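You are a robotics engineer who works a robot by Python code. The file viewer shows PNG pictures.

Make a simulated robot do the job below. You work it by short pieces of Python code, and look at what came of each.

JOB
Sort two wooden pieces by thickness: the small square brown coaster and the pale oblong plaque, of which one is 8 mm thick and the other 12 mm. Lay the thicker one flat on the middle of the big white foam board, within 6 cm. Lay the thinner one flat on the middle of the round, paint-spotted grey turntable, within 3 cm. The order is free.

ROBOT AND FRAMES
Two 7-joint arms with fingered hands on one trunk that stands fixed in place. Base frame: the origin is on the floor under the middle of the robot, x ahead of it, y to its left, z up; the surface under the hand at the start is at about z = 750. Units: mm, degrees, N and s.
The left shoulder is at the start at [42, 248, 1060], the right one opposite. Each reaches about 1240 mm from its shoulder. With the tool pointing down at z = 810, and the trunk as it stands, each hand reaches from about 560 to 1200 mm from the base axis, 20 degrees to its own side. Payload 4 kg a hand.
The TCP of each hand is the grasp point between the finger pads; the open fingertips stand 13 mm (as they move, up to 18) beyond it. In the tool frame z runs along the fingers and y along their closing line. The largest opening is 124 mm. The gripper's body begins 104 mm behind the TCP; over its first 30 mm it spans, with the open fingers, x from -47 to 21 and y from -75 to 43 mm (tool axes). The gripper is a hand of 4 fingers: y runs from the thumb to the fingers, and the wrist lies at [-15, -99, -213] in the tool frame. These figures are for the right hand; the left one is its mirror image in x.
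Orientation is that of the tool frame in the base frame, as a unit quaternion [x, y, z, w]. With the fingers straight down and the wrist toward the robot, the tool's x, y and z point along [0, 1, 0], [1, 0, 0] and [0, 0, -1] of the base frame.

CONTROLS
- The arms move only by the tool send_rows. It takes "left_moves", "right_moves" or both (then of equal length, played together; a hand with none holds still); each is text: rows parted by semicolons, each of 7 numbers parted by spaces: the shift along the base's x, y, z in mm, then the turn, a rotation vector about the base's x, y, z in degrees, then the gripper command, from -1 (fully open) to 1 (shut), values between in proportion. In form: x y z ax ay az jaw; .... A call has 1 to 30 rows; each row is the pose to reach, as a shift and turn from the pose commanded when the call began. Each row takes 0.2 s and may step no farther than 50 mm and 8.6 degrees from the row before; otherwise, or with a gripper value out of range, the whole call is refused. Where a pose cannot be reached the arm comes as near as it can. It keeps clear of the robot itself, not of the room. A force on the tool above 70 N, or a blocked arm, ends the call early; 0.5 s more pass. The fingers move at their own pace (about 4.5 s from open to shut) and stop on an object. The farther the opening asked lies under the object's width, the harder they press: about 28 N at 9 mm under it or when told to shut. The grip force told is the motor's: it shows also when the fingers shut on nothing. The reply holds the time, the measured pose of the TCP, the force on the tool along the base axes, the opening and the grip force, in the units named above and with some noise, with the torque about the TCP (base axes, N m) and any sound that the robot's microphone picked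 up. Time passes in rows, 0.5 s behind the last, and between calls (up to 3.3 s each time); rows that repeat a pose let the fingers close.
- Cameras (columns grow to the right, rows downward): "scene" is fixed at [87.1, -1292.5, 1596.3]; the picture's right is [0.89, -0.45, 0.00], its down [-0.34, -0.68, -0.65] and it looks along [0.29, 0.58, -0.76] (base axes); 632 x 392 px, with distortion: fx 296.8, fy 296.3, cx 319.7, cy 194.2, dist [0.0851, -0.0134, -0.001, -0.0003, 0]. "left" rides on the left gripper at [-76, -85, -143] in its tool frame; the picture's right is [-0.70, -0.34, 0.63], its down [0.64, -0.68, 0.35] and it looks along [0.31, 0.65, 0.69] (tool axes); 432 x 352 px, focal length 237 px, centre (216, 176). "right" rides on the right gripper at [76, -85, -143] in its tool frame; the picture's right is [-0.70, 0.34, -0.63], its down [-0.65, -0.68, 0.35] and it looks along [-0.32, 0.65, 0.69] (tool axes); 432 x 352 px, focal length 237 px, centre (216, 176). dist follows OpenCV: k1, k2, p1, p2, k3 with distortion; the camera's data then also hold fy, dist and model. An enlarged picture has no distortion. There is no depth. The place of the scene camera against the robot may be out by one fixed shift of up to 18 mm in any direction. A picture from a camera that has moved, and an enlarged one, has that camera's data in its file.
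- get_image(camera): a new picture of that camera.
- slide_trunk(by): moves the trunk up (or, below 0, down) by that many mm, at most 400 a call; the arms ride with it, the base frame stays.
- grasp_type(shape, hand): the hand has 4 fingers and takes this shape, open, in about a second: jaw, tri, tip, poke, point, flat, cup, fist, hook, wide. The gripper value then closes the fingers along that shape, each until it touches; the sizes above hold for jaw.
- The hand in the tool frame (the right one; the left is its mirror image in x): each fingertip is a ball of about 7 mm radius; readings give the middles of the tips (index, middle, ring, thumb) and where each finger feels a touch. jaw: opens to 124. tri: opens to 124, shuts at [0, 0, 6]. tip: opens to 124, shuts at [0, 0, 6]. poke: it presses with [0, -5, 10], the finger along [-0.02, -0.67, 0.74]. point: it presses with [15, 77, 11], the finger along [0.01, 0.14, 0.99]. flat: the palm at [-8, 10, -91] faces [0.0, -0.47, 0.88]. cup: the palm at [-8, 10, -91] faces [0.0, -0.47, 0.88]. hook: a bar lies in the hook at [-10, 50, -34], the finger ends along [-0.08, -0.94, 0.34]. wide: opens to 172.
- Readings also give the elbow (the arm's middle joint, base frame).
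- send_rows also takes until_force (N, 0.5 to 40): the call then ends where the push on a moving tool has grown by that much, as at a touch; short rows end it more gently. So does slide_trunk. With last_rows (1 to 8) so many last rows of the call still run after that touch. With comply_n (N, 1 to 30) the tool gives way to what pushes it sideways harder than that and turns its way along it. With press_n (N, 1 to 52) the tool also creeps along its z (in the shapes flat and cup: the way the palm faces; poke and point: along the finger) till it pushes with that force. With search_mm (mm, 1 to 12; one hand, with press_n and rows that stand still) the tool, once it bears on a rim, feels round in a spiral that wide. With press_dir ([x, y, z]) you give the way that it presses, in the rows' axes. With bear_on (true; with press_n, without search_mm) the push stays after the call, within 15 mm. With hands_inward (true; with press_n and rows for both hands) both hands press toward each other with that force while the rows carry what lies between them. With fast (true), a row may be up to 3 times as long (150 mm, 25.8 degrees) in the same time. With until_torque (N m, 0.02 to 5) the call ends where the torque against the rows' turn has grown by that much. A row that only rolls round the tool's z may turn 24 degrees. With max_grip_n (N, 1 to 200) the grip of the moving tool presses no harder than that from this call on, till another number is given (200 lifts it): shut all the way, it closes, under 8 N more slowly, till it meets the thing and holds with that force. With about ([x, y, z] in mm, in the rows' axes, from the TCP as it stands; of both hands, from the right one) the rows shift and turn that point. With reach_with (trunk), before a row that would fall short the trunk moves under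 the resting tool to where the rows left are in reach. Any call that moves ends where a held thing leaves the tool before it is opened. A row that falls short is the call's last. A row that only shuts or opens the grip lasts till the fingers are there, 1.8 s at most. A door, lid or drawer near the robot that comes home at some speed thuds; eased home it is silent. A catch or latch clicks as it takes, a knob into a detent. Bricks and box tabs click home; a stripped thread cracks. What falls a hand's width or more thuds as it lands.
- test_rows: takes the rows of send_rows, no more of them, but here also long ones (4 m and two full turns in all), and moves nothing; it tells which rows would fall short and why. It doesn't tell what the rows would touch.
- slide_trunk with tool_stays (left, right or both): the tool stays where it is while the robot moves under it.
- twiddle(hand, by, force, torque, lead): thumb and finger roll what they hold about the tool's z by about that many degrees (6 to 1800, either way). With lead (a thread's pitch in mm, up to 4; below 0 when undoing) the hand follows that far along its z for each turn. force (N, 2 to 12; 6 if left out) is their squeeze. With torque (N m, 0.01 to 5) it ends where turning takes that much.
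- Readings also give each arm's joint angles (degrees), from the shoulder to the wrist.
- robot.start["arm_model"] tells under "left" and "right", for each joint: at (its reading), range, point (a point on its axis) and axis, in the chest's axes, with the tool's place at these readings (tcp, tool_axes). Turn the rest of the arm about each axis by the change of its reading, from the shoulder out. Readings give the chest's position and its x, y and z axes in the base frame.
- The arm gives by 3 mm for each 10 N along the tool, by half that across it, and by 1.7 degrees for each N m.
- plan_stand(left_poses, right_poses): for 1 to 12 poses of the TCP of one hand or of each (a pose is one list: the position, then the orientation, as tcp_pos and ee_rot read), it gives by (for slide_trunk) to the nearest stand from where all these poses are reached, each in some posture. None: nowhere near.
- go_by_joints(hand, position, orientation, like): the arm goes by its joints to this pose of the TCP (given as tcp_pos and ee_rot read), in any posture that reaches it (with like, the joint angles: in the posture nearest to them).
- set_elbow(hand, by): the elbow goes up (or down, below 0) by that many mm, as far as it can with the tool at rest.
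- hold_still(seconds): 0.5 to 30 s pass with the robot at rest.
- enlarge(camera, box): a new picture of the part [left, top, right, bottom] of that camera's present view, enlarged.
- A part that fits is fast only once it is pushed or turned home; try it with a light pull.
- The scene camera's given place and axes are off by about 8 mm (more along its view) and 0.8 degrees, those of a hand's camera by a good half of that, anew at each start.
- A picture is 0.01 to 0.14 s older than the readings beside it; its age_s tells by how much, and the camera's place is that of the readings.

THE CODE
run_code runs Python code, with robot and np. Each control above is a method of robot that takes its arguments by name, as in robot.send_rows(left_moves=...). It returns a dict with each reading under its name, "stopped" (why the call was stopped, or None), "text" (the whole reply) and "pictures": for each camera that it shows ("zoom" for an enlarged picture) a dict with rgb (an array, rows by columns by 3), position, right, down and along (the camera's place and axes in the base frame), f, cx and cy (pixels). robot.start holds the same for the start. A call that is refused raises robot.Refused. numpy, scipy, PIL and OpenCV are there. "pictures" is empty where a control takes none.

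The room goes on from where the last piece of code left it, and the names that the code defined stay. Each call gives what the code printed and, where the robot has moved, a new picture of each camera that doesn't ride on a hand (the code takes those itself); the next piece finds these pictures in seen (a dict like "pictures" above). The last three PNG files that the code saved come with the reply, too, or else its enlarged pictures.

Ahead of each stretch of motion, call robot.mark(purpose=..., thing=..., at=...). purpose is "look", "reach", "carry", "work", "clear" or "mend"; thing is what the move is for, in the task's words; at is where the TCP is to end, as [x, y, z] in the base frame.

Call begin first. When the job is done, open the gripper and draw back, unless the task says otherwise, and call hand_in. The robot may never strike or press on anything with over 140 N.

Request:
begin()

```text
The code runs in /workdir/runs/start0.
t: 0.0
left_tcp_pos: [627.0, -98.3, 1003.2]
left_ee_rot: [0.707, 0.707, 0.0, -0.001]
left_contact_force: [0.9, -0.4, 0.0]
left_wrist_torque: [0.0, 0.02, 0.01]
left_finger_gap: 123.7
left_grasp_force: 0.1
left_shape: jaw
left_fingertips: [[-7.5, 69.1, 5.0], [9.0, 68.6, 5.2], [26.3, 70.2, 0.6], [0.4, -68.7, 0.9]]
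left_joint angles: [102.7, 19.3, -74.6, 114.5, 62.1, -104.9, 87.3]
left_elbow: [541.2, 389.2, 1102.2]
right_tcp_pos: [403.6, -556.9, 917.0]
right_ee_rot: [0.707, 0.707, 0.0, -0.001]
right_contact_force: [1.7, 0.1, 0.2]
right_wrist_torque: [-0.04, 0.02, 0.0]
right_finger_gap: 123.8
right_grasp_force: 0.1
right_shape: jaw
right_fingertips: [[7.8, 69.5, 4.8], [-8.8, 68.2, 5.9], [-26.1, 70.0, -0.2], [0.2, -68.5, 0.9]]
right_joint angles: [40.1, 134.3, -46.5, 139.1, 91.2, -24.6, 30.4]
right_elbow: [-115.4, -640.2, 1366.4]
trunk travel left (down, up): [-223.0, 254.0]
chest position: [6.4, -3.6, 1065.1]
chest axes: [[0.9874, 0.0007, -0.1584], [-0.0002, 1.0, 0.0032], [0.1584, -0.0031, 0.9874]]
at 0 s; pictures: scene
```

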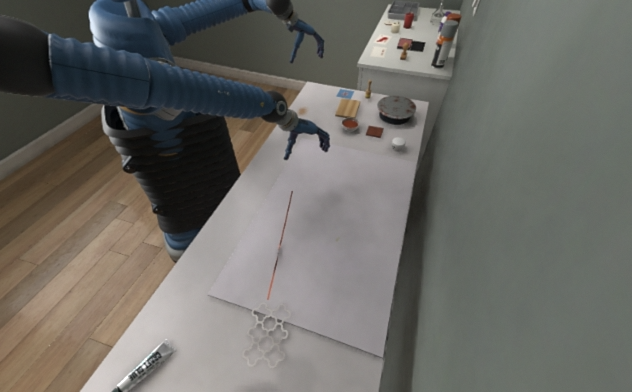

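```python
from PIL import Image
import json
print(robot.start.keys())
print(robot.start['text'])
print(robot.start['arm_model'])
sc=robot.start['pictures']['scene']
print({k:v for k,v in sc.items() if k!='rgb'})
z=robot.enlarge(camera='scene',box=[320,75,430,160])
print(z['text'])
Z0=z['pictures']['zoom']
print({k:v for k,v in Z0.items() if k!='rgb'},Z0['rgb'].shape)
Image.fromarray(Z0['rgb']).save('z0.png')
L0=robot.get_image(camera='left')['pictures']['left']
R0=robot.get_image(camera='right')['pictures']['right']
Image.fromarray(L0['rgb']).resize((864,704),Image.LANCZOS).save('l0.png')
Image.fromarray(R0['rgb']).resize((864,704),Image.LANCZOS).save('r0.png')
print({k:v for k,v in L0.items() if k!='rgb'})
print({k:v for k,v in R0.items() if k!='rgb'})
```

```text
dict_keys(['stopped', 'text', 't', 'left_tcp_pos', 'left_ee_rot', 'left_contact_force', 'left_wrist_torque', 'left_finger_gap', 'left_grasp_force', 'left_shape', 'left_fingertips', 'left_joint angles', 'left_elbow', 'right_tcp_pos', 'right_ee_rot', 'right_contact_force', 'right_wrist_torque', 'right_finger_gap', 'right_grasp_force', 'right_shape', 'right_fingertips', 'right_joint angles', 'right_elbow', 'trunk travel left (down, up)', 'chest position', 'chest axes', 'pictures', 'arm_model'])
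t: 0.0
left_tcp_pos: [627.0, -98.3, 1003.2]
left_ee_rot: [0.707, 0.707, 0.0, -0.001]
left_contact_force: [0.9, -0.4, 0.0]
left_wrist_torque: [0.0, 0.02, 0.01]
left_finger_gap: 123.7
left_grasp_force: 0.1
left_shape: jaw
left_fingertips: [[-7.5, 69.1, 5.0], [9.0, 68.6, 5.2], [26.3, 70.2, 0.6], [0.4, -68.7, 0.9]]
left_joint angles: [102.7, 19.3, -74.6, 114.5, 62.1, -104.9, 87.3]
left_elbow: [541.2, 389.2, 1102.2]
right_tcp_pos: [403.6, -556.9, 917.0]
right_ee_rot: [0.707, 0.707, 0.0, -0.001]
right_contact_force: [1.7, 0.1, 0.2]
right_wrist_torque: [-0.04, 0.02, 0.0]
right_finger_gap: 123.8
right_grasp_force: 0.1
right_shape: jaw
right_fingertips: [[7.8, 69.5, 4.8], [-8.8, 68.2, 5.9], [-26.1, 70.0, -0.2], [0.2, -68.5, 0.9]]
right_joint angles: [40.1, 134.3, -46.5, 139.1, 91.2, -24.6, 30.4]
right_elbow: [-115.4, -640.2, 1366.4]
trunk travel left (down, up): [-223.0, 254.0]
chest position: [6.4, -3.6, 1065.1]
chest axes: [[0.9874, 0.0007, -0.1584], [-0.0002, 1.0, 0.0032], [0.1584, -0.0031, 0.9874]]
{'left': {'at': [102.71, 19.28, -74.63, 114.48, 62.05, -104.85, 87.29], 'range': [[-66.0, 170.0], [-23.0, 147.0], [-147.0, 147.0], [2.0, 144.0], [-164.0, 164.0], [-115.0, 115.0], [-172.0, 172.0]], 'point': [[36.1, 166.1, 1.1], [36.2, 251.4, 0.8], [179.7, 303.0, 33.5], [523.9, 390.0, 122.0], [534.7, 239.1, 167.2], [484.7, -75.7, 237.5], [524.4, -75.9, 199.5]], 'axis': [[-0.0005, -1.0, 0.0031], [-0.2234, 0.0032, 0.9747], [-0.9202, -0.3304, -0.2098], [0.3006, -0.2532, -0.9195], [0.1532, 0.9644, -0.2155], [-0.6907, -0.0514, -0.7213], [-0.7224, 0.0035, 0.6915]], 'slides': [False, False, False, False, False, False, False], 'tcp': [616.8, -91.7, 43.1], 'tool_axes': [[-0.0003, 1.0, -0.0054], [0.987, 0.0011, 0.1607], [0.1608, -0.0053, -0.987]]}, 'right': {'at': [40.13, 134.26, -46.55, 139.14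, 91.21, -24.57, 30.41], 'range': [[-66.0, 170.0], [-23.0, 147.0], [-147.0, 147.0], [2.0, 144.0], [-164.0, 164.0], [-115.0, 115.0], [-172.0, 172.0]], 'point': [[36.0, -159.4, 2.1], [35.9, -244.7, 2.3], [-34.6, -356.1, 85.7], [-167.7, -634.6, 282.0], [-15.7, -633.7, 239.2], [279.6, -565.7, 118.0], [319.3, -565.8, 80.0]], 'axis': [[-0.0005, -1.0, 0.0031], [-0.7623, -0.0016, -0.6472], [-0.4521, -0.7143, 0.5343], [0.2349, 0.4825, 0.8438], [0.9049, 0.2085, -0.3711], [0.35, -0.8607, 0.3697], [0.7221, -0.0035, -0.6917]], 'slides': [False, False, False, False, False, False, False], 'tcp': [411.6, -551.6, -76.6], 'tool_axes': [[0.0002, 1.0, -0.0048], [0.987, 0.0006, 0.1604], [0.1604, -0.0048, -0.987]]}}
{'position': array([   87.1, -1292.5,  1596.3]), 'right': array([ 0.8924, -0.4513,  0.    ]), 'down': array([-0.3422, -0.6766, -0.652 ]), 'along': array([ 0.2943,  0.5819, -0.7582]), 'f': 296.8, 'cx': 319.7, 'cy': 194.2, 'fy': 296.3, 'dist': array([ 0.0851, -0.0134, -0.001 , -0.0003,  0.    ]), 'model': 'radial', 'age_s': 0.047}
4.64 times; it has an f, cx and cy of its own
{'position': array([   87.1, -1292.5,  1596.3]), 'right': array([ 0.8924, -0.4513,  0.    ]), 'down': array([-0.3422, -0.6766, -0.652 ]), 'along': array([ 0.2943,  0.5819, -0.7582]), 'f': 1376.6, 'cx': 62.5, 'cy': 546.0, 'age_s': 0.047} (389, 632, 3)
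{'position': array([ 539.5, -174.5, 1147.2]), 'right': array([-0.3372, -0.6953, -0.6347]), 'down': array([-0.6823,  0.645 , -0.3441]), 'along': array([ 0.6486,  0.3171, -0.6919]), 'f': 236.7, 'cx': 216.0, 'cy': 176.0, 'age_s': 0.051}
{'position': array([ 318.8, -482.5, 1059.7]), 'right': array([ 0.338 , -0.698 ,  0.6312]), 'down': array([-0.6816, -0.644 , -0.3472]), 'along': array([ 0.6489, -0.313 , -0.6935]), 'f': 236.7, 'cx': 216.0, 'cy': 176.0, 'age_s': 0.037}
at 0 s; pictures: z0.png, l0.png, r0.png
```

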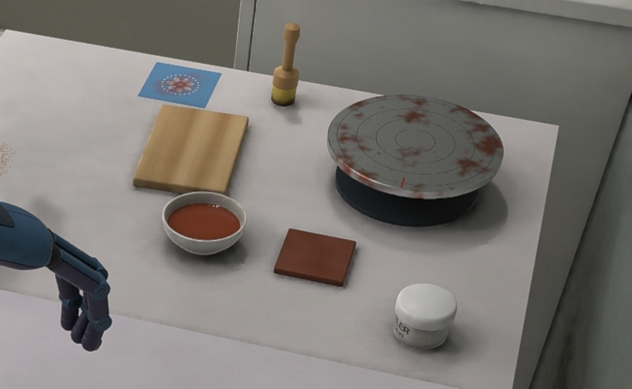

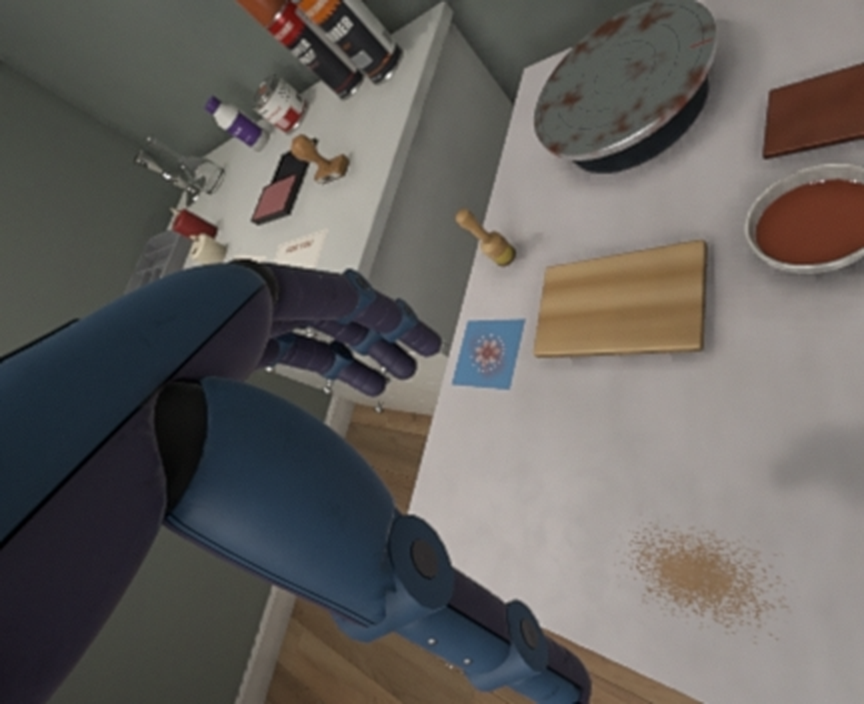

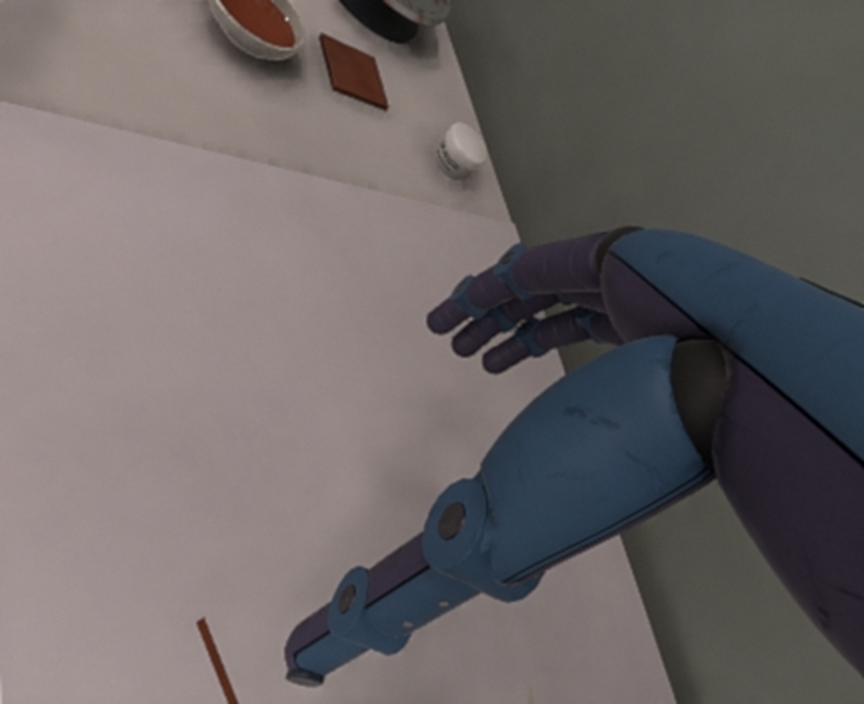

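```python
def zoom(cam,box,name=None):
    z=robot.enlarge(camera=cam,box=box); P=z['pictures']['zoom']
    print(z['text'],P['rgb'].shape)
    if name: Image.fromarray(P['rgb']).save(name)
    return P
def save(P,name,s=1):
    im=Image.fromarray(P['rgb']); im=im.resize((int(im.width*s),int(im.height*s)),Image.BICUBIC); im.save(name)
Zp=zoom('scene',[326,94,372,123]); save(Zp,'zp.png',1.5)
Zc=zoom('scene',[358,121,392,142]); save(Zc,'zc.png',1.5)
Lp=zoom('left',[255,105,365,195]); save(Lp,'lp.png',2)
```

```text
13.63 times; it has an f, cx and cy of its own (389, 632, 3)
16.13 times; it has an f, cx and cy of its own (389, 632, 3)
3.91 times; it has an f, cx and cy of its own (352, 432, 3)
at 0 s; pictures: zp.png, zc.png, lp.png
```

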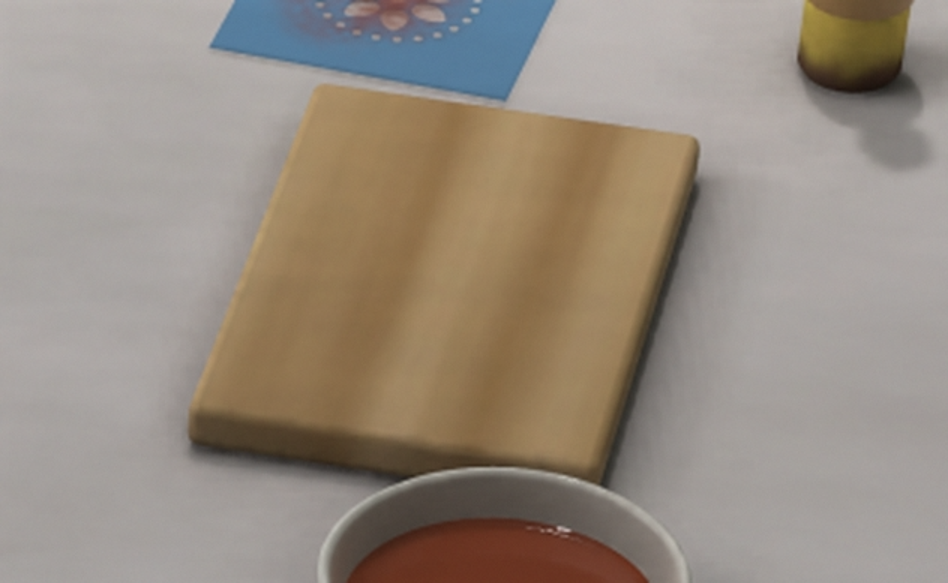

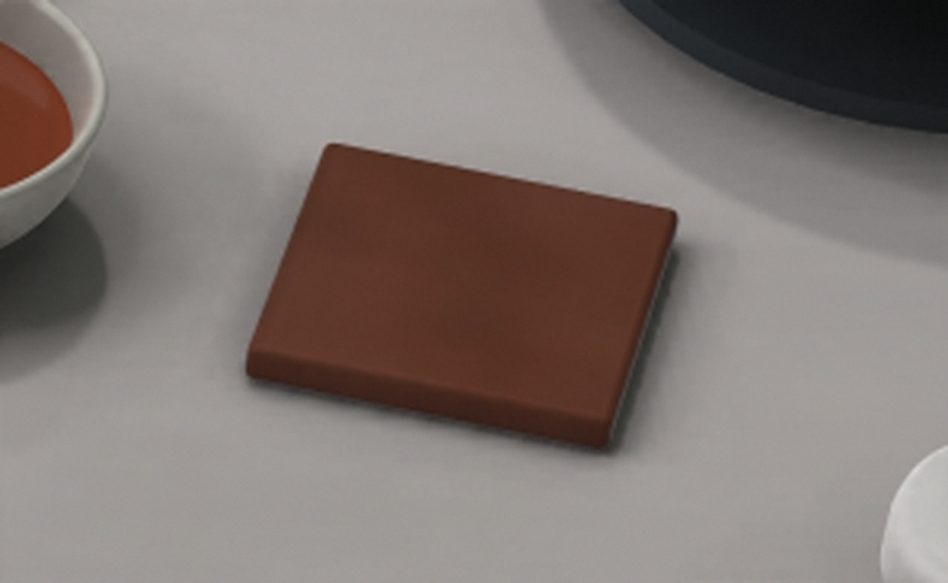

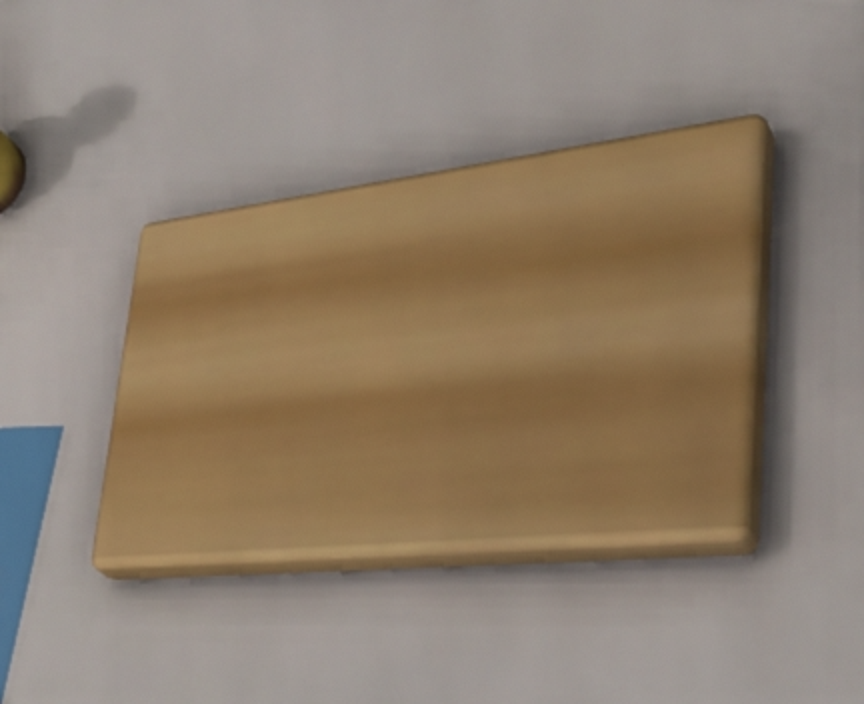

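```python
import cv2
from scipy.optimize import least_squares
from scipy.spatial.transform import Rotation as Rot
np.set_printoptions(precision=1,suppress=True,linewidth=160)
def ray(P,u,v,s=1):
    u=(u+0.5)/s-0.5 if s!=1 else u; v=(v+0.5)/s-0.5 if s!=1 else v
    if 'dist' in P:
        K=np.array([[P['f'],0,P['cx']],[0,P['fy'],P['cy']],[0,0,1]])
        x,y=cv2.undistortPoints(np.array([[[u,v]]],float),K,np.array(P['dist']))[0,0]
    else: x=(u-P['cx'])/P['f']; y=(v-P['cy'])/P['f']
    d=P['along']+x*P['right']+y*P['down']; return d/np.linalg.norm(d)
def hit(P,u,v,z,s=1):
    d=ray(P,u,v,s); return P['position']+d*(z-P['position'][2])/d[2]
def proj(P,X,s=1):
    d=np.array(X,float)-P['position']; x=d@P['right']/(d@P['along']); y=d@P['down']/(d@P['along'])
    if 'dist' in P:
        k1,k2,p1,p2,k3=P['dist']; r=x*x+y*y; m=1+k1*r+k2*r*r+k3*r**3
        x,y=x*m+2*p1*x*y+p2*(r+2*x*x),y*m+p1*(r+2*y*y)+2*p2*x*y
    uv=np.stack([P['cx']+P['f']*x,P['cy']+P.get('fy',P['f'])*y],-1)
    return (uv+0.5)*s-0.5
def tri(obs):
    A=np.zeros((3,3));b=np.zeros(3)
    for P,u,v,s in obs:
        d=ray(P,u,v,s);M=np.eye(3)-np.outer(d,d);A+=M;b+=M@P['position']
    X=np.linalg.solve(A,b)
    e=[np.linalg.norm(np.cross(X-P['position'],ray(P,u,v,s))) for P,u,v,s in obs]
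    return X,np.array(e)
print('plaque scene'); 
pp=[(191,408),(317,85),(699,138),(604,468)]
for p in pp: print(hit(Zp,*p,762,1.5))
print('plaque left')
pl=[(752,530),(95,558),(144,226),(765,115)]
for p in pl: print(hit(Lp,*p,762,2))
for a,b in zip(pp,pl): print(tri([(Zp,*a,1.5),(Lp,*b,2)]))
print('coaster')
pc=[(248,349),(328,143),(678,211),(609,419)]
for p in pc: print(hit(Zc,*p,758,1.5))
for P,b in [(Zp,(190,443)),(Zc,(247,377)),(Zc,(606,448))]:
    X=hit(P,*b,750,1.5); print(X,proj(P,X+[0,0,8],1.5),proj(P,X+[0,0,12],1.5))
Lc=zoom('left',[362,20,432,90]); save(Lc,'lc.png',2)
Rc=zoom('right',[150,8,206,62]); save(Rc,'rc.png',2)
Lt=zoom('left',[255,0,375,98]); save(Lt,'lt.png',2)
```

```text
plaque scene
[ 703.9 -235.6  762. ]
[ 798.6 -128.3  762. ]
[ 871.3 -191.8  762. ]
[ 778.2 -300.   762. ]
plaque left
[ 710.7 -206.8  762. ]
[807.  -96.2 762. ]
[ 878.1 -157.6  762. ]
[ 782.9 -268.2  762. ]
(array([ 719.9, -208.6,  740.8]), array([0.3, 0.3]))
(array([823. , -90.9, 736. ]), array([1.7, 1.7]))
(array([ 898. , -156.5,  736.4]), array([1.9, 1.9]))
(array([ 796.7, -273.6,  739.9]), array([0.1, 0.1]))
coaster
[ 756.8 -423.6  758. ]
[ 804.7 -377.1  758. ]
[ 852.4 -425.   758. ]
[ 805.1 -471.1  758. ]
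[ 705.7 -232.7  750. ] [191.5 413.9] [192.1 399.4]
[ 758.5 -422.3  750. ] [252.1 342.2] [254.6 324.8]
[ 806.6 -470.1  750. ] [612.8 413.1] [616.2 395.8]
5.03 times; it has an f, cx and cy of its own (352, 432, 3)
6.52 times; it has an f, cx and cy of its own (352, 432, 3)
3.59 times; it has an f, cx and cy of its own (352, 432, 3)
at 0 s; pictures: lc.png, rc.png, lt.png
```

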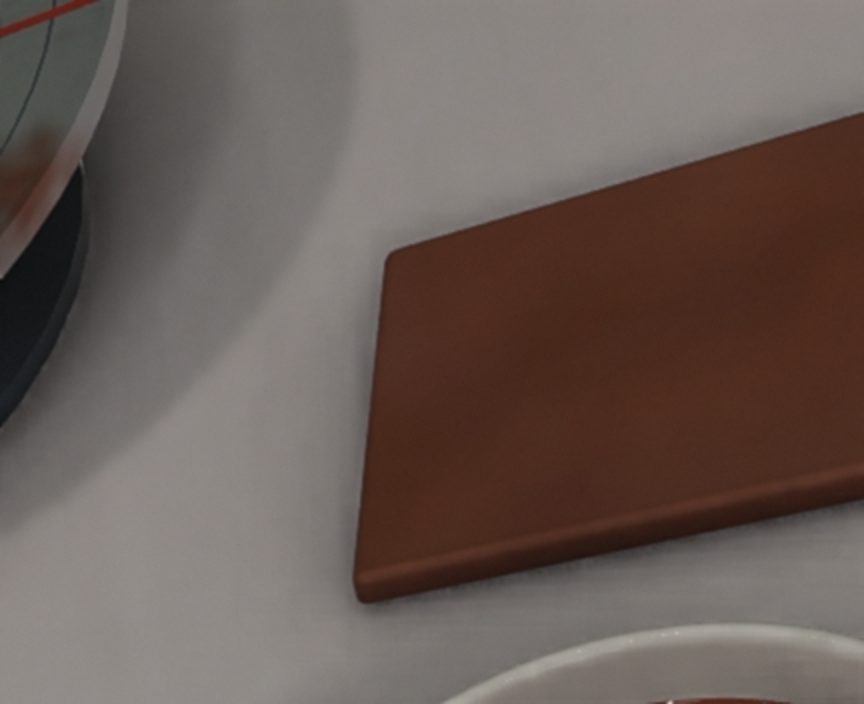

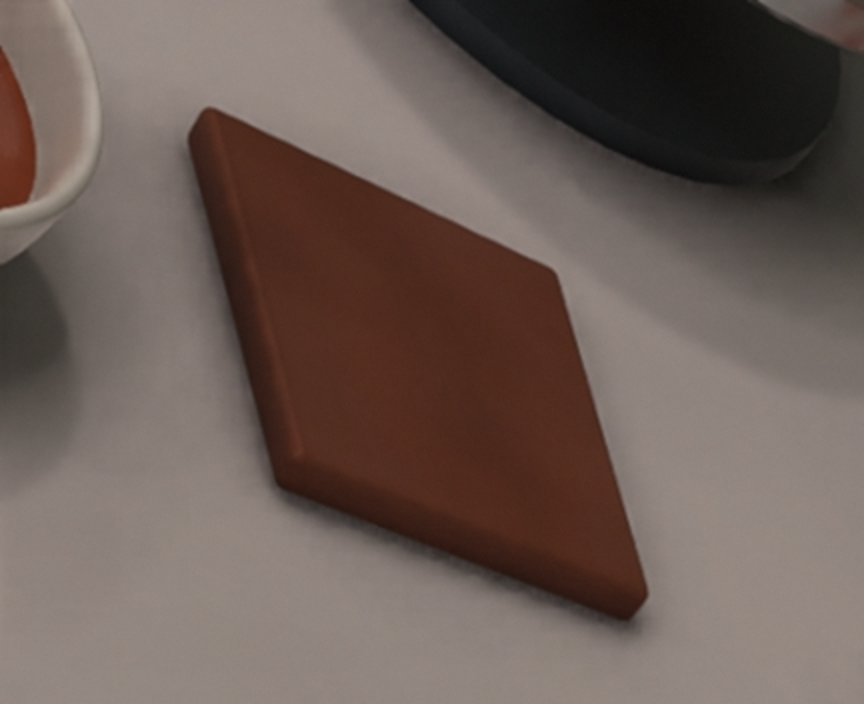

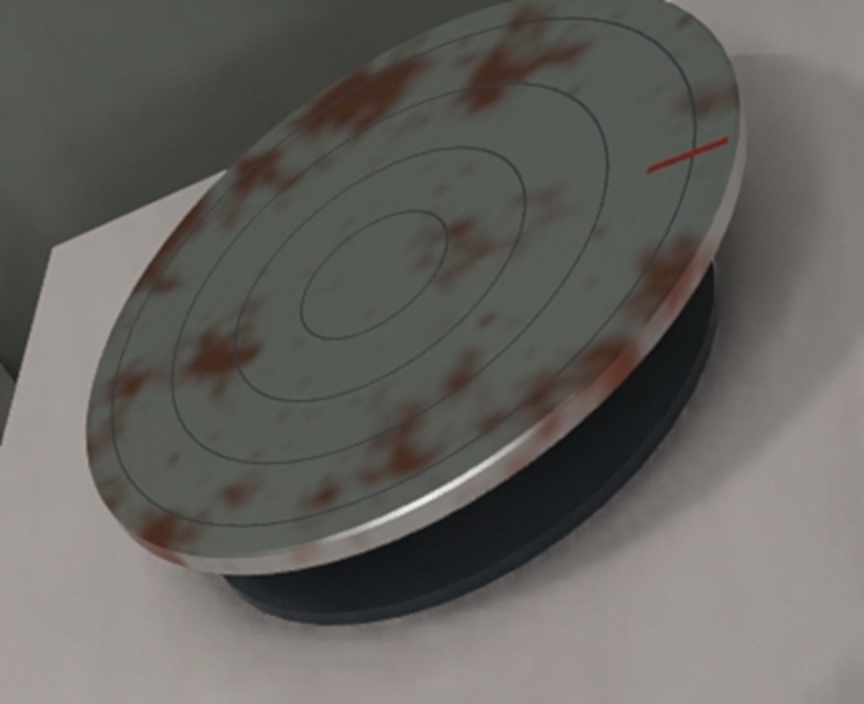

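```python
Zt=zoom('scene',[370,88,432,128]); save(Zt,'zt.png',1.5)
Zb=zoom('scene',[190,130,440,380]); save(Zb,'zb.png',2.5)
Zs=zoom('scene',[290,76,380,132]); save(Zs,'zs.png',1.5)
```

```text
9.80 times; it has an f, cx and cy of its own (389, 632, 3)
1.59 times; it has an f, cx and cy of its own (389, 632, 3)
7.07 times; it has an f, cx and cy of its own (389, 632, 3)
at 0 s; pictures: zt.png, zb.png, zs.png
```

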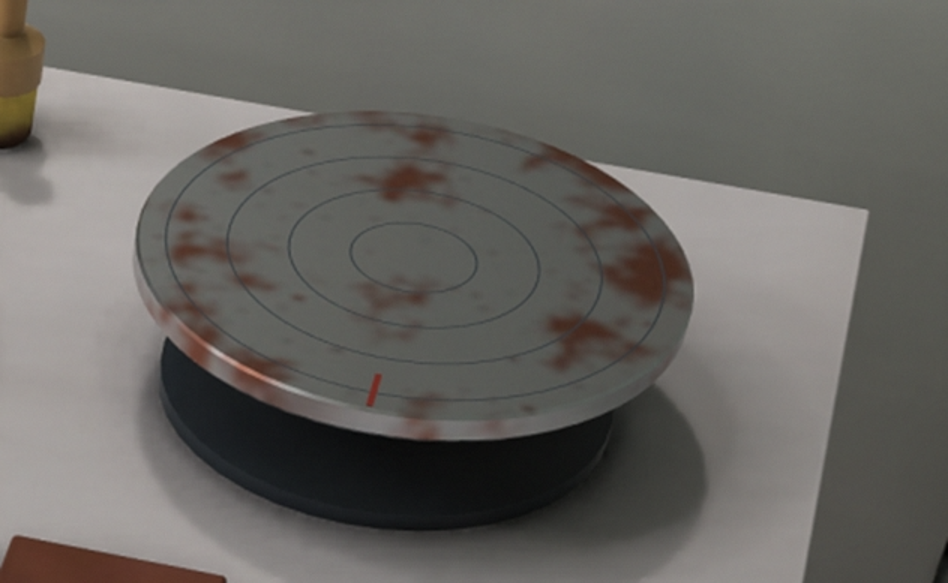

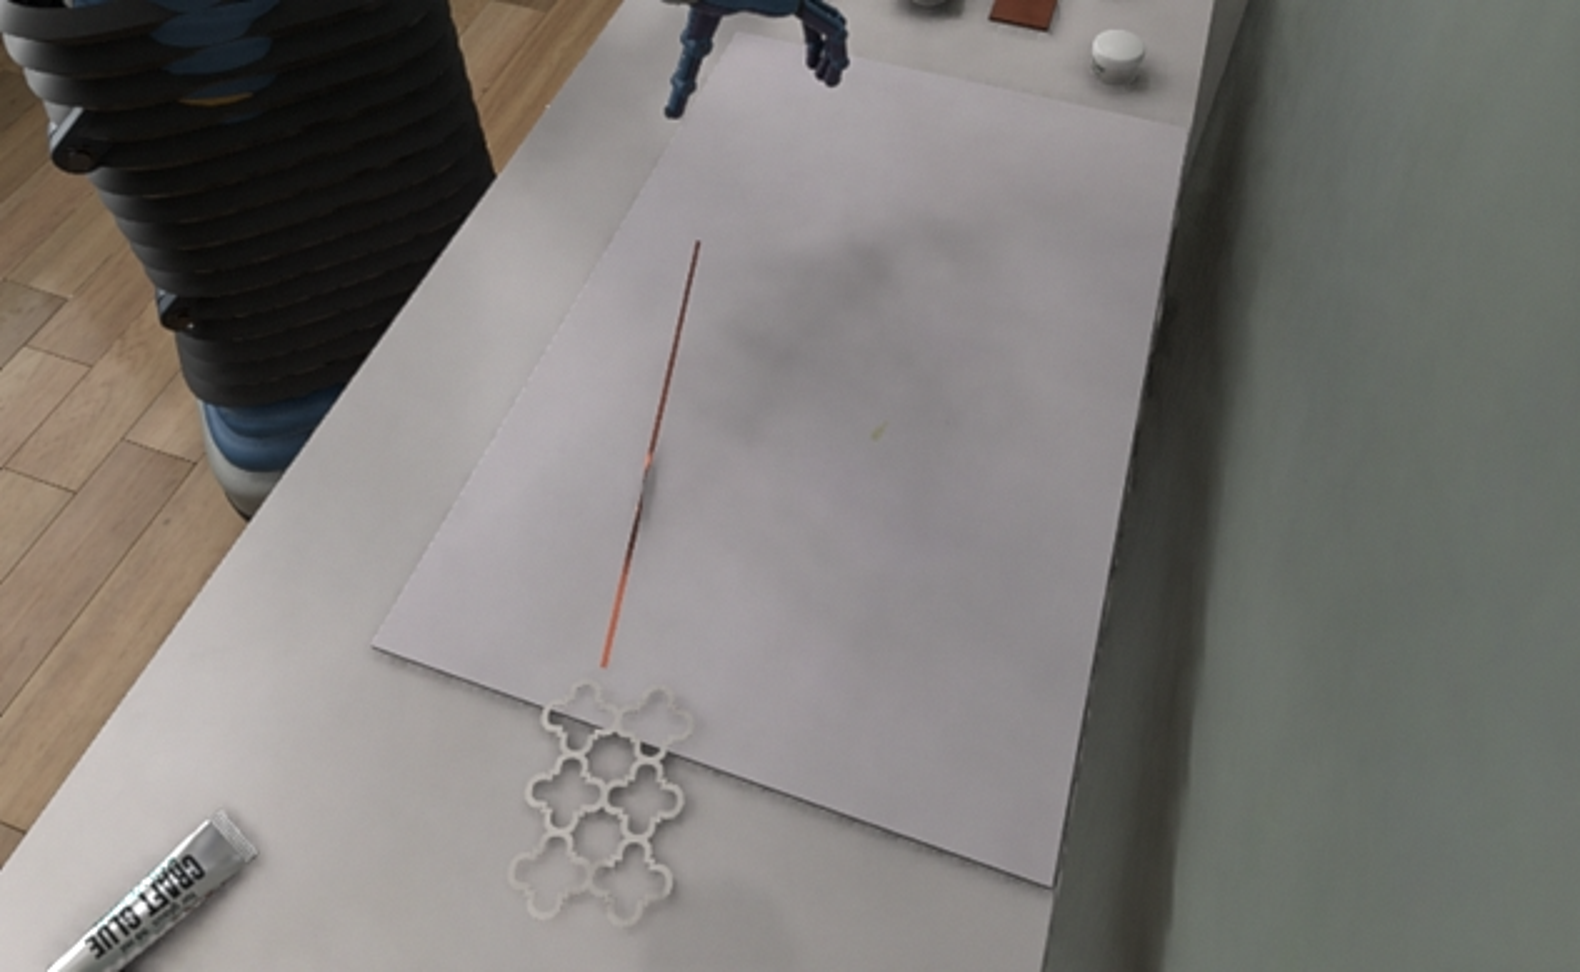

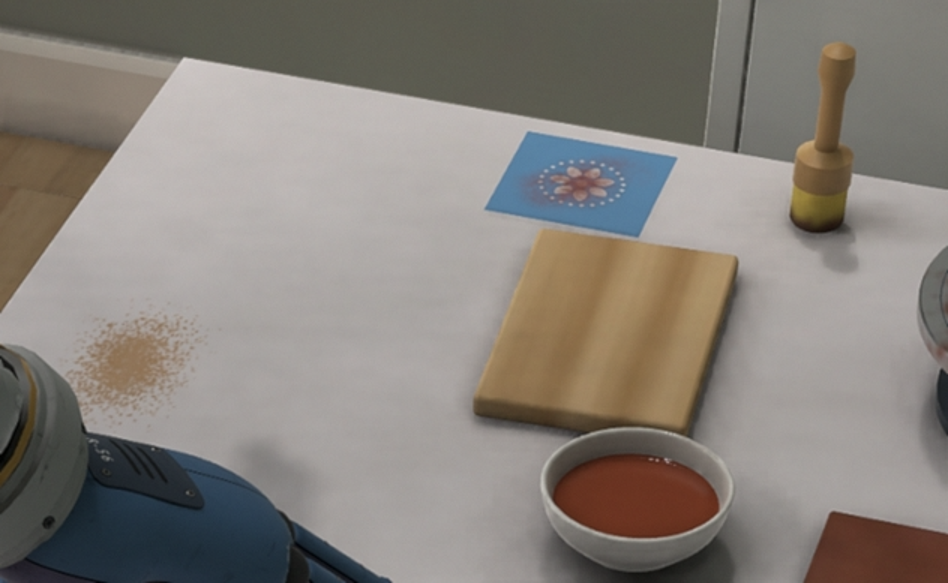

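```python
Ls=zoom('left',[205,140,285,205]); save(Ls,'ls.png',2)
Rb=zoom('right',[90,0,270,147]); save(Rb,'rb.png',2)
Zh=zoom('scene',[270,112,350,166]); save(Zh,'zh.png',1.5)
```

```text
5.40 times; it has an f, cx and cy of its own (352, 432, 3)
2.39 times; it has an f, cx and cy of its own (352, 432, 3)
7.27 times; it has an f, cx and cy of its own (389, 632, 3)
at 0 s; pictures: ls.png, rb.png, zh.png
```

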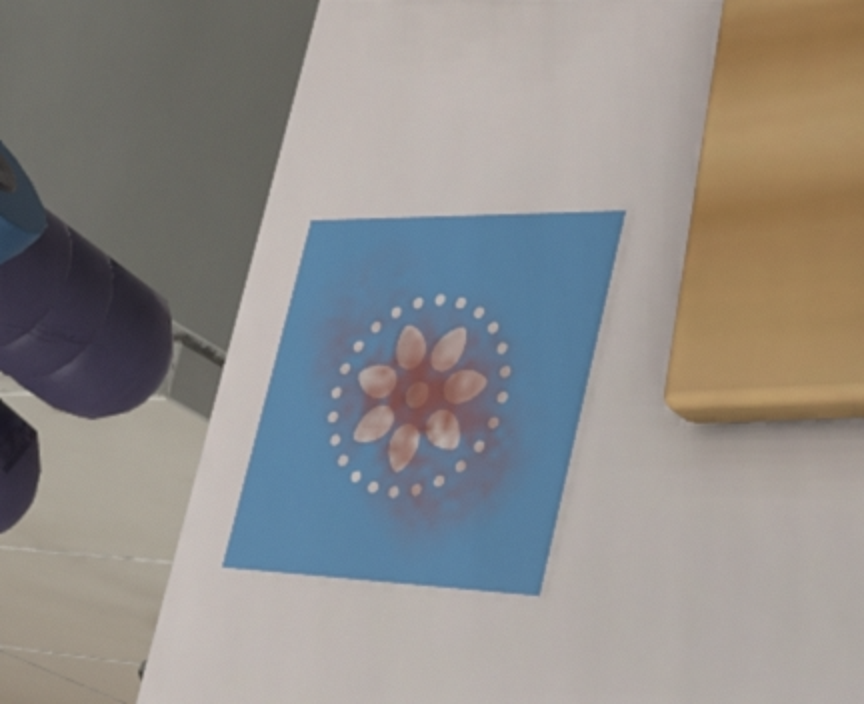

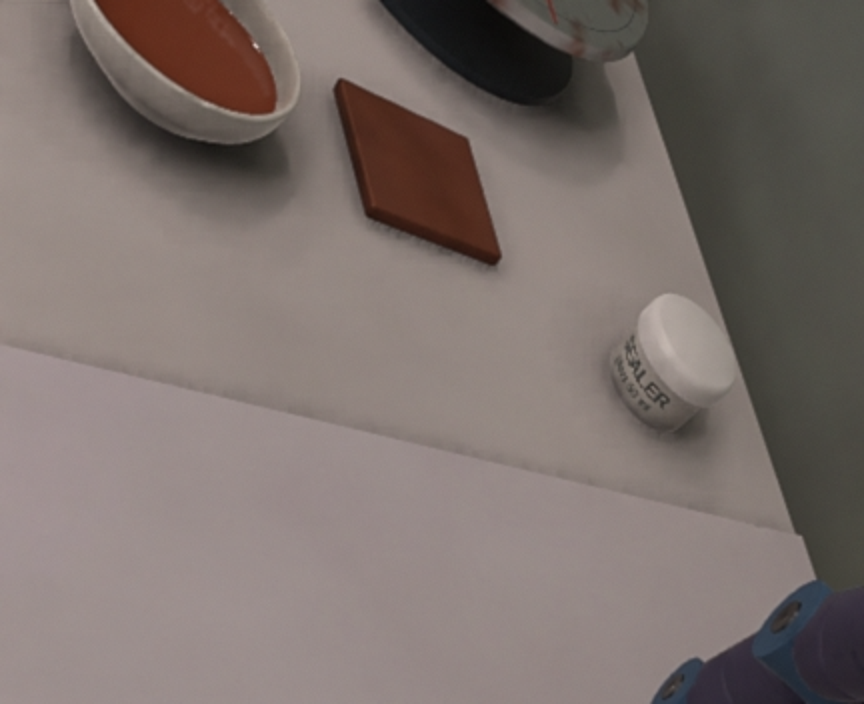

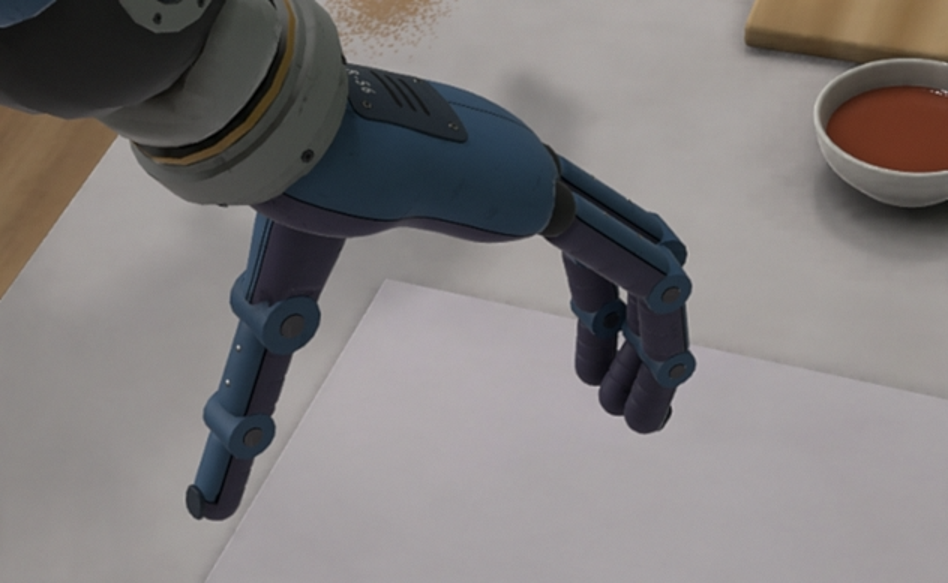

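```python
Zl=zoom('scene',[270,15,350,69]); save(Zl,'zl.png',1.5)
Rs=zoom('right',[80,230,290,352]); save(Rs,'rs.png',2)
S=robot.start
def tips(S,h):
    R=Rot.from_quat(S[h+'_ee_rot']); return np.array(S[h+'_tcp_pos'])+R.apply(S[h+'_fingertips'])
print(proj(Zh,tips(S,'right'),1.5)); print(proj(Zl,tips(S,'left'),1.5))
print(proj(L0,tips(S,'left'),2)); print(proj(R0,tips(S,'right'),2))
```

```text
7.62 times; it has an f, cx and cy of its own (389, 632, 3)
2.06 times; it has an f, cx and cy of its own (352, 432, 3)
[[606.5 317.1]
 [626.1 350.2]
 [656.  365. ]
 [226.8 448.1]]
[[603.  399.9]
 [582.7 383.7]
 [566.6 353.5]
 [269.4 454.3]]
[[420.1 329.1]
 [397.5 352.1]
 [366.7 369.2]
 [544.4 651.8]]
[[444.1 329.1]
 [465.5 354.4]
 [499.  370.4]
 [314.3 659.6]]
at 0 s; pictures: zl.png, rs.png
```

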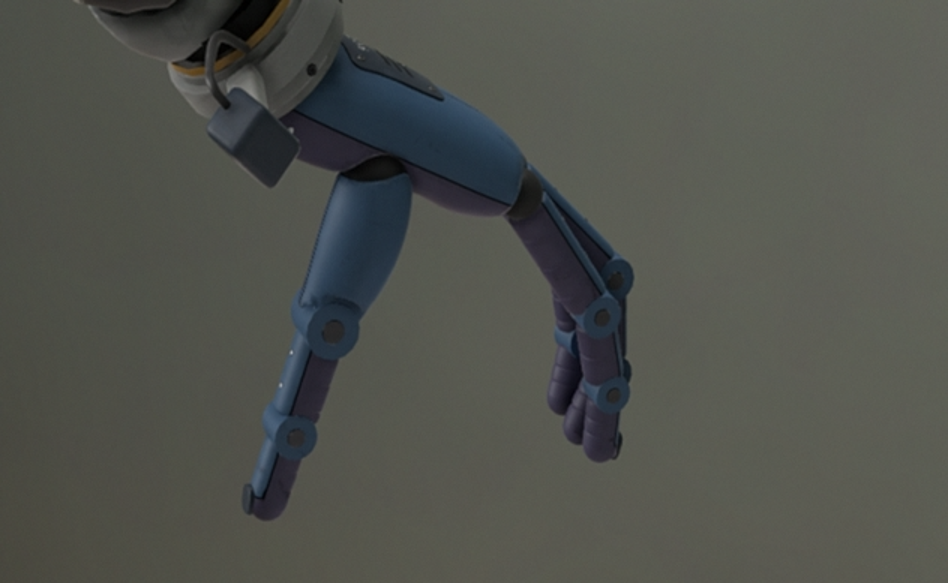

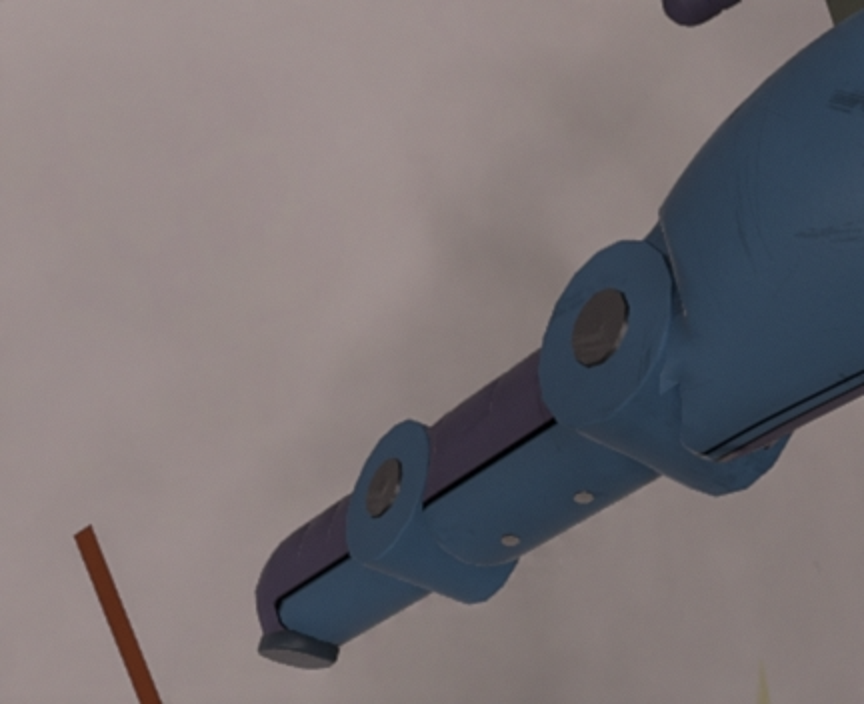

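```python
Lf=zoom('left',[160,140,240,205]); save(Lf,'lf.png',2)
Rf=zoom('right',[200,130,280,195]); save(Rf,'rf.png',2)
print(proj(Lf,tips(S,'left'),2)); print(proj(Rf,tips(S,'right'),2))
Lw=zoom('left',[290,240,410,338]); save(Lw,'lw.png',2)
```

```text
5.40 times; it has an f, cx and cy of its own (352, 432, 3)
5.40 times; it has an f, cx and cy of its own (352, 432, 3)
[[ 538.3  263.7]
 [ 416.2  388.4]
 [ 250.2  480.6]
 [1209.5 2006.4]]
[[ 236.   372. ]
 [ 351.4  508.7]
 [ 532.5  595. ]
 [-464.8 2156.8]]
3.59 times; it has an f, cx and cy of its own (352, 432, 3)
at 0 s; pictures: lf.png, rf.png, lw.png
```

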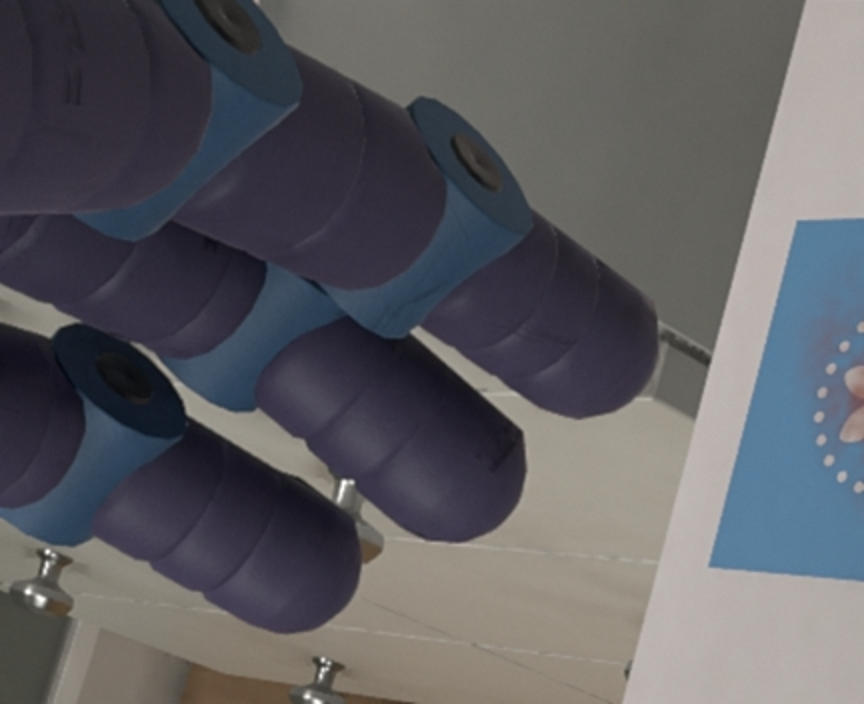

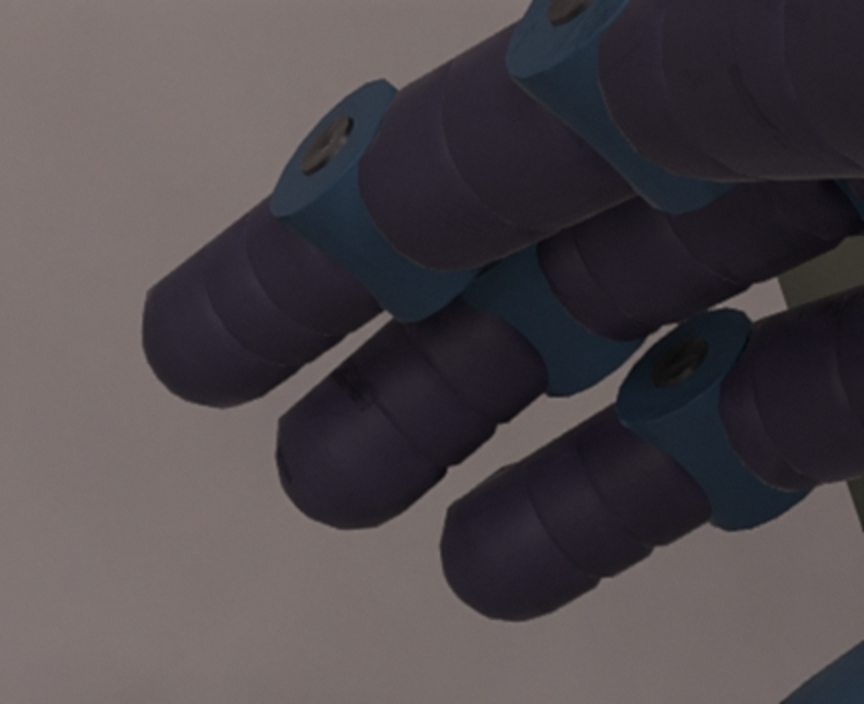

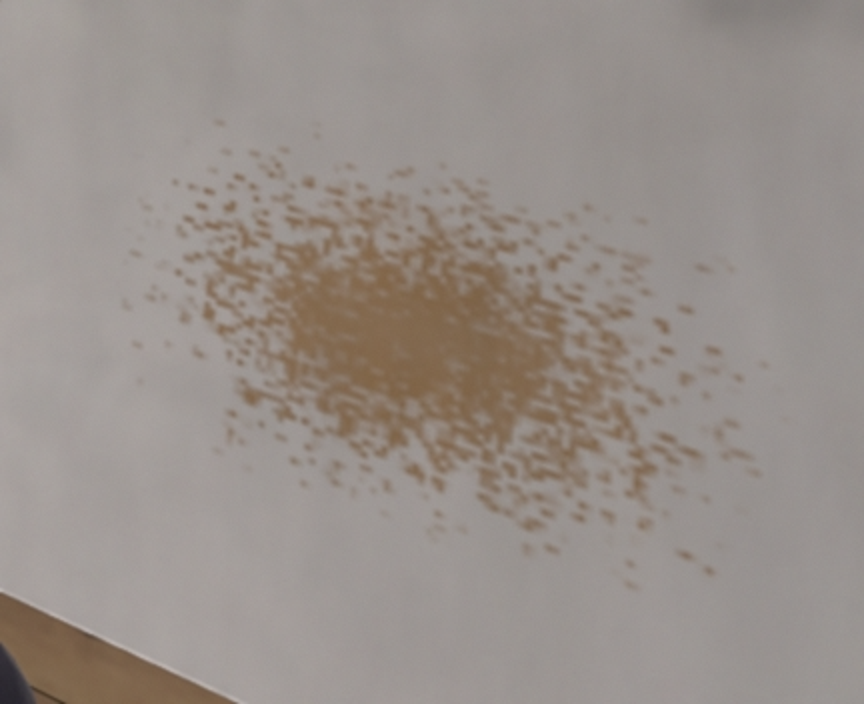

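```python
for P in [sc,Z0,Zp,Zc,Zt,Zb,Zs,Zh,Zl]: P['cam']='scene'
for P in [L0,Lp,Lc,Lt,Ls,Lf,Lw]: P['cam']='left'
for P in [R0,Rc,Rb,Rs,Rf]: P['cam']='right'
def corr(P,c):
    # c: shift (cam axes, mm), rot (cam axes, deg)
    A=np.stack([P['right'],P['down'],P['along']],1)
    B=A@Rot.from_rotvec(np.radians(c[3:6])).as_matrix()
    Q=dict(P); Q['position']=P['position']+A@c[:3]; Q['right'],Q['down'],Q['along']=B.T; return Q
# name: (height above table or None, [(P,u,v,s,sigma)])
pts={
'st1':(0.5,[(Zs,485,209,1.5,1.5),(Ls,540,596,2,2)]),
'st2':(0.5,[(Zs,527,132,1.5,1.5),(Ls,223,567,2,2)]),
'st3':(0.5,[(Zs,677,157,1.5,1.5),(Ls,311,221,2,2)]),
'st4':(0.5,[(Zs,639,237,1.5,1.5),(Ls,625,210,2,2)]),
'tcorner':(0,[(Zt,868,210,1.5,2),(Lt,52,247,2,2)]),
'dust':(0,[(Zs,131,363,1.5,4),(Lw,408,338,2,10)]),
'ttc':(None,[(Zt,413,257,1.5,2),(Lt,374,274,2,2)]),
'red1':(None,[(Zt,378,375,1.5,2),(Lt,648,170,2,2)]),
'red2':(None,[(Zt,371,406,1.5,2),(Lt,728,141,2,2),(Rb,556,23,2,2)]),
'spot':(None,[(Zt,529,409,1.5,2),(Lt,685,20,2,3)]),
'c1':(None,[(Zc,248,349,1.5,4),(Rc,299,455,2,4)]),
'c2':(None,[(Zc,329,144,1.5,4),(Rc,211,107,2,4),(Lc,356,578,2,6)]),
'c3':(None,[(Zc,677,211,1.5,4),(Rc,555,270,2,4),(Lc,389,254,2,4)]),
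'c4':(None,[(Zc,609,419,1.5,4),(Rc,647,597,2,4)]),
'p1':(None,[(Zp,191,408,1.5,4),(Lp,752,530,2,5)]),
'p2':(None,[(Zp,318,86,1.5,4),(Lp,95,558,2,4)]),
'p3':(None,[(Zp,698,138,1.5,4),(Lp,145,226,2,4)]),
'p4':(None,[(Zp,604,468,1.5,4),(Lp,764,116,2,4)]),
'b3':(5,[(Zb,1190,128,2.5,2),(Rb,802,536,2,3)]),
'cu':(5,[(Zb,698,241,2.5,1.5),(Rs,83,531,2,2)]),
}
tl=tips(S,'left');tr=tips(S,'right')
known=[(tr[0],Zh,593,368,1.5,4),(tr[1],Zh,618,397,1.5,4),(tr[2],Zh,645,413,1.5,4),(tr[3],Zh,218,499,1.5,4),
(tl[0],Zl,600,444,1.5,4),(tl[1],Zl,580,428,1.5,4),(tl[2],Zl,562,399,1.5,4),(tl[3],Zl,267,501,1.5,4),
(tl[0],Lf,579,339,2,10),(tl[1],Lf,450,464,2,10),(tl[2],Lf,287,557,2,10),(tl[3],L0,553,672,2,6),
(tr[0],Rf,220,329,2,10),(tr[1],Rf,353,453,2,10),(tr[2],Rf,515,546,2,10),(tr[3],Rs,314,596,2,8)]
cams=['scene','left','right']
names=list(pts)
def unpack(x): return {c:x[6*i:6*i+6] for i,c in enumerate(cams)},x[18],x[19:].reshape(-1,3)
def res(x):
    C,zt,X=unpack(x); r=[]
    r+=list(C['scene']/[10,10,12,.6,.6,.6])
    for c in ['left','right']: r+=list(C[c]/[3,3,4,.4,.4,.4])
    r.append((zt-750)/5)
    for n,Xi in zip(names,X):
        h,obs=pts[n]
        if h is not None: r.append((Xi[2]-zt-h)/1.0)
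        for P,u,v,s,sg in obs: r+=list((proj(corr(P,C[P['cam']]),Xi,s)-[u,v])/sg)
    for Xi,P,u,v,s,sg in known: r+=list((proj(corr(P,C[P['cam']]),Xi,s)-[u,v])/sg)
    return np.array(r)
x0=np.r_[np.zeros(18),750,np.concatenate([tri([o[:4] for o in pts[n][1]])[0] for n in names])]
sol=least_squares(res,x0,loss='soft_l1')
C,zt,X=unpack(sol.x)
cov=np.linalg.inv(sol.jac.T@sol.jac); sd=np.sqrt(np.diag(cov))
print({k:np.round(v,2).tolist() for k,v in C.items()},zt,sd[18],sol.cost)
for n,Xi,s in zip(names,X,sd[19:].reshape(-1,3)): print(n,Xi,s)
print(res(sol.x))
def K(P): return corr(P,C[P['cam']])
B=np.array([hit(K(Zb),372,645,zt+5,2.5),hit(K(Zh),386,279,zt+5,1.5),hit(K(Zb),1190,128,zt+5,2.5),hit(K(Zb),1052,886,zt+5,2.5)])
print(B,B.mean(0),[np.linalg.norm(B[i]-B[i-1]) for i in range(4)])
print('strip',hit(K(Zb),698,241,zt+5,2.5),hit(K(Zb),604,666,zt+5,2.5))
```

```text
{'scene': [5.69, -9.09, 3.6, 0.38, -0.08, -0.34], 'left': [-3.15, -4.75, 1.35, 0.55, -0.04, -0.04], 'right': [0.25, 1.06, 0.88, -0.77, 0.19, 0.22]} 751.3372804494811 1.9989294791073986 14.511862383819203
st1 [809.5 -54.2 751.8] [2.  1.8 2.1]
st2 [865.6   1.9 751.7] [2.4 2.4 2.2]
st3 [921.8 -54.1 751.8] [2.6 2.2 2.2]
st4 [ 866.1 -110.3  751.7] [2.3 1.8 2. ]
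tcorner [1202.9 -315.1  751.4] [4.3 2.6 2.2]
dust [595.6 -98.4 751.4] [2.  2.1 2.1]
ttc [ 981.4 -333.   804.8] [2.7 1.8 1.7]
red1 [ 932.4 -382.1  804.5] [2.5 1.8 1.6]
red2 [ 920.3 -394.6  804.2] [2.5 1.8 1.6]
spot [ 963.7 -418.2  804.5] [2.7 1.9 1.7]
c1 [ 774.2 -399.8  758.9] [2.2 1.6 1.8]
c2 [ 823.5 -351.7  758.4] [2.2 1.8 1.7]
c3 [ 871.6 -399.4  758.2] [2.4 1.8 1.7]
c4 [ 823.3 -447.6  758. ] [2.4 1.7 1.9]
p1 [ 719.6 -209.7  763.3] [1.8 1.6 1.9]
p2 [817.  -98.6 762.9] [2.4 2.1 2.5]
p3 [ 890.8 -161.1  762. ] [2.6 2.  2.3]
p4 [ 794.9 -272.7  761.6] [2.4 1.8 2.2]
b3 [ 863.1 -651.   756.2] [3.5 2.3 2.1]
cu [ 340.5 -569.6  756.7] [1.2 1.1 2. ]
[ 0.6 -0.9  0.3  0.6 -0.1 -0.6 -1.  -1.6  0.3  1.4 -0.1 -0.1  0.1  0.4  0.2 -1.9  0.5  0.5  0.3 -0.  -0.9  0.4 -0.2 -0.4 -0.2  0.2 -0.4  0.2  0.1 -0.  -0.1
  0.  -0.  -0.  -0.1 -0.4  0.2 -0.1 -0.2  0.   0.3 -0.5  0.6  0.4  0.1 -0.2  0.2 -0.1 -0.2  0.  -0.   0.   0.   0.2 -0.3  0.2  0.2 -0.3  0.  -0.3 -0.1  0.2
  0.4  0.1 -0.1  0.1  0.1  0.  -0.2 -0.1  0.1  0.4 -0.2 -0.4  0.   0.3 -0.1 -0.3 -0.   0.   0.2 -0.2 -0.2 -0.1  0.8  0.2 -0.6  0.1 -0.1  0.1  0.1  0.6 -0.4
  0.4  0.6 -0.1  0.1 -0.1 -0.1 -1.3  0.7 -0.6 -1.1 -0.1 -0.2  0.3  0.3 -0.3  0.4  0.8  0.5 -0.2  0.   0.9 -0.8 -0.5  0.4  0.2  0.2 -0.9 -0.9  0.5  0.5  0.5
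  0.4  1.1  0.1  0.2 -0.5 -0.4  0.2  0.2  0.2 -0.3  0.   0.7  1.   0.4 -0.4 -1.2  0.9  0.8  0.2  0.1 -0.5]
[[  -30.6  -828.5   756.3]
 [  505.1  -294.    756.3]
 [  864.1  -650.5   756.3]
 [  326.2 -1185.4   756.3]] [ 416.2 -739.6  756.3] [np.float64(504.6075874086106), np.float64(756.7793898518152), np.float64(505.896553688093), np.float64(758.5777600078649)]
strip [ 340.1 -567.9  756.3] [ 116.7 -919.4  756.3]
at 0 s; pictures: none, as the robot has not moved
```

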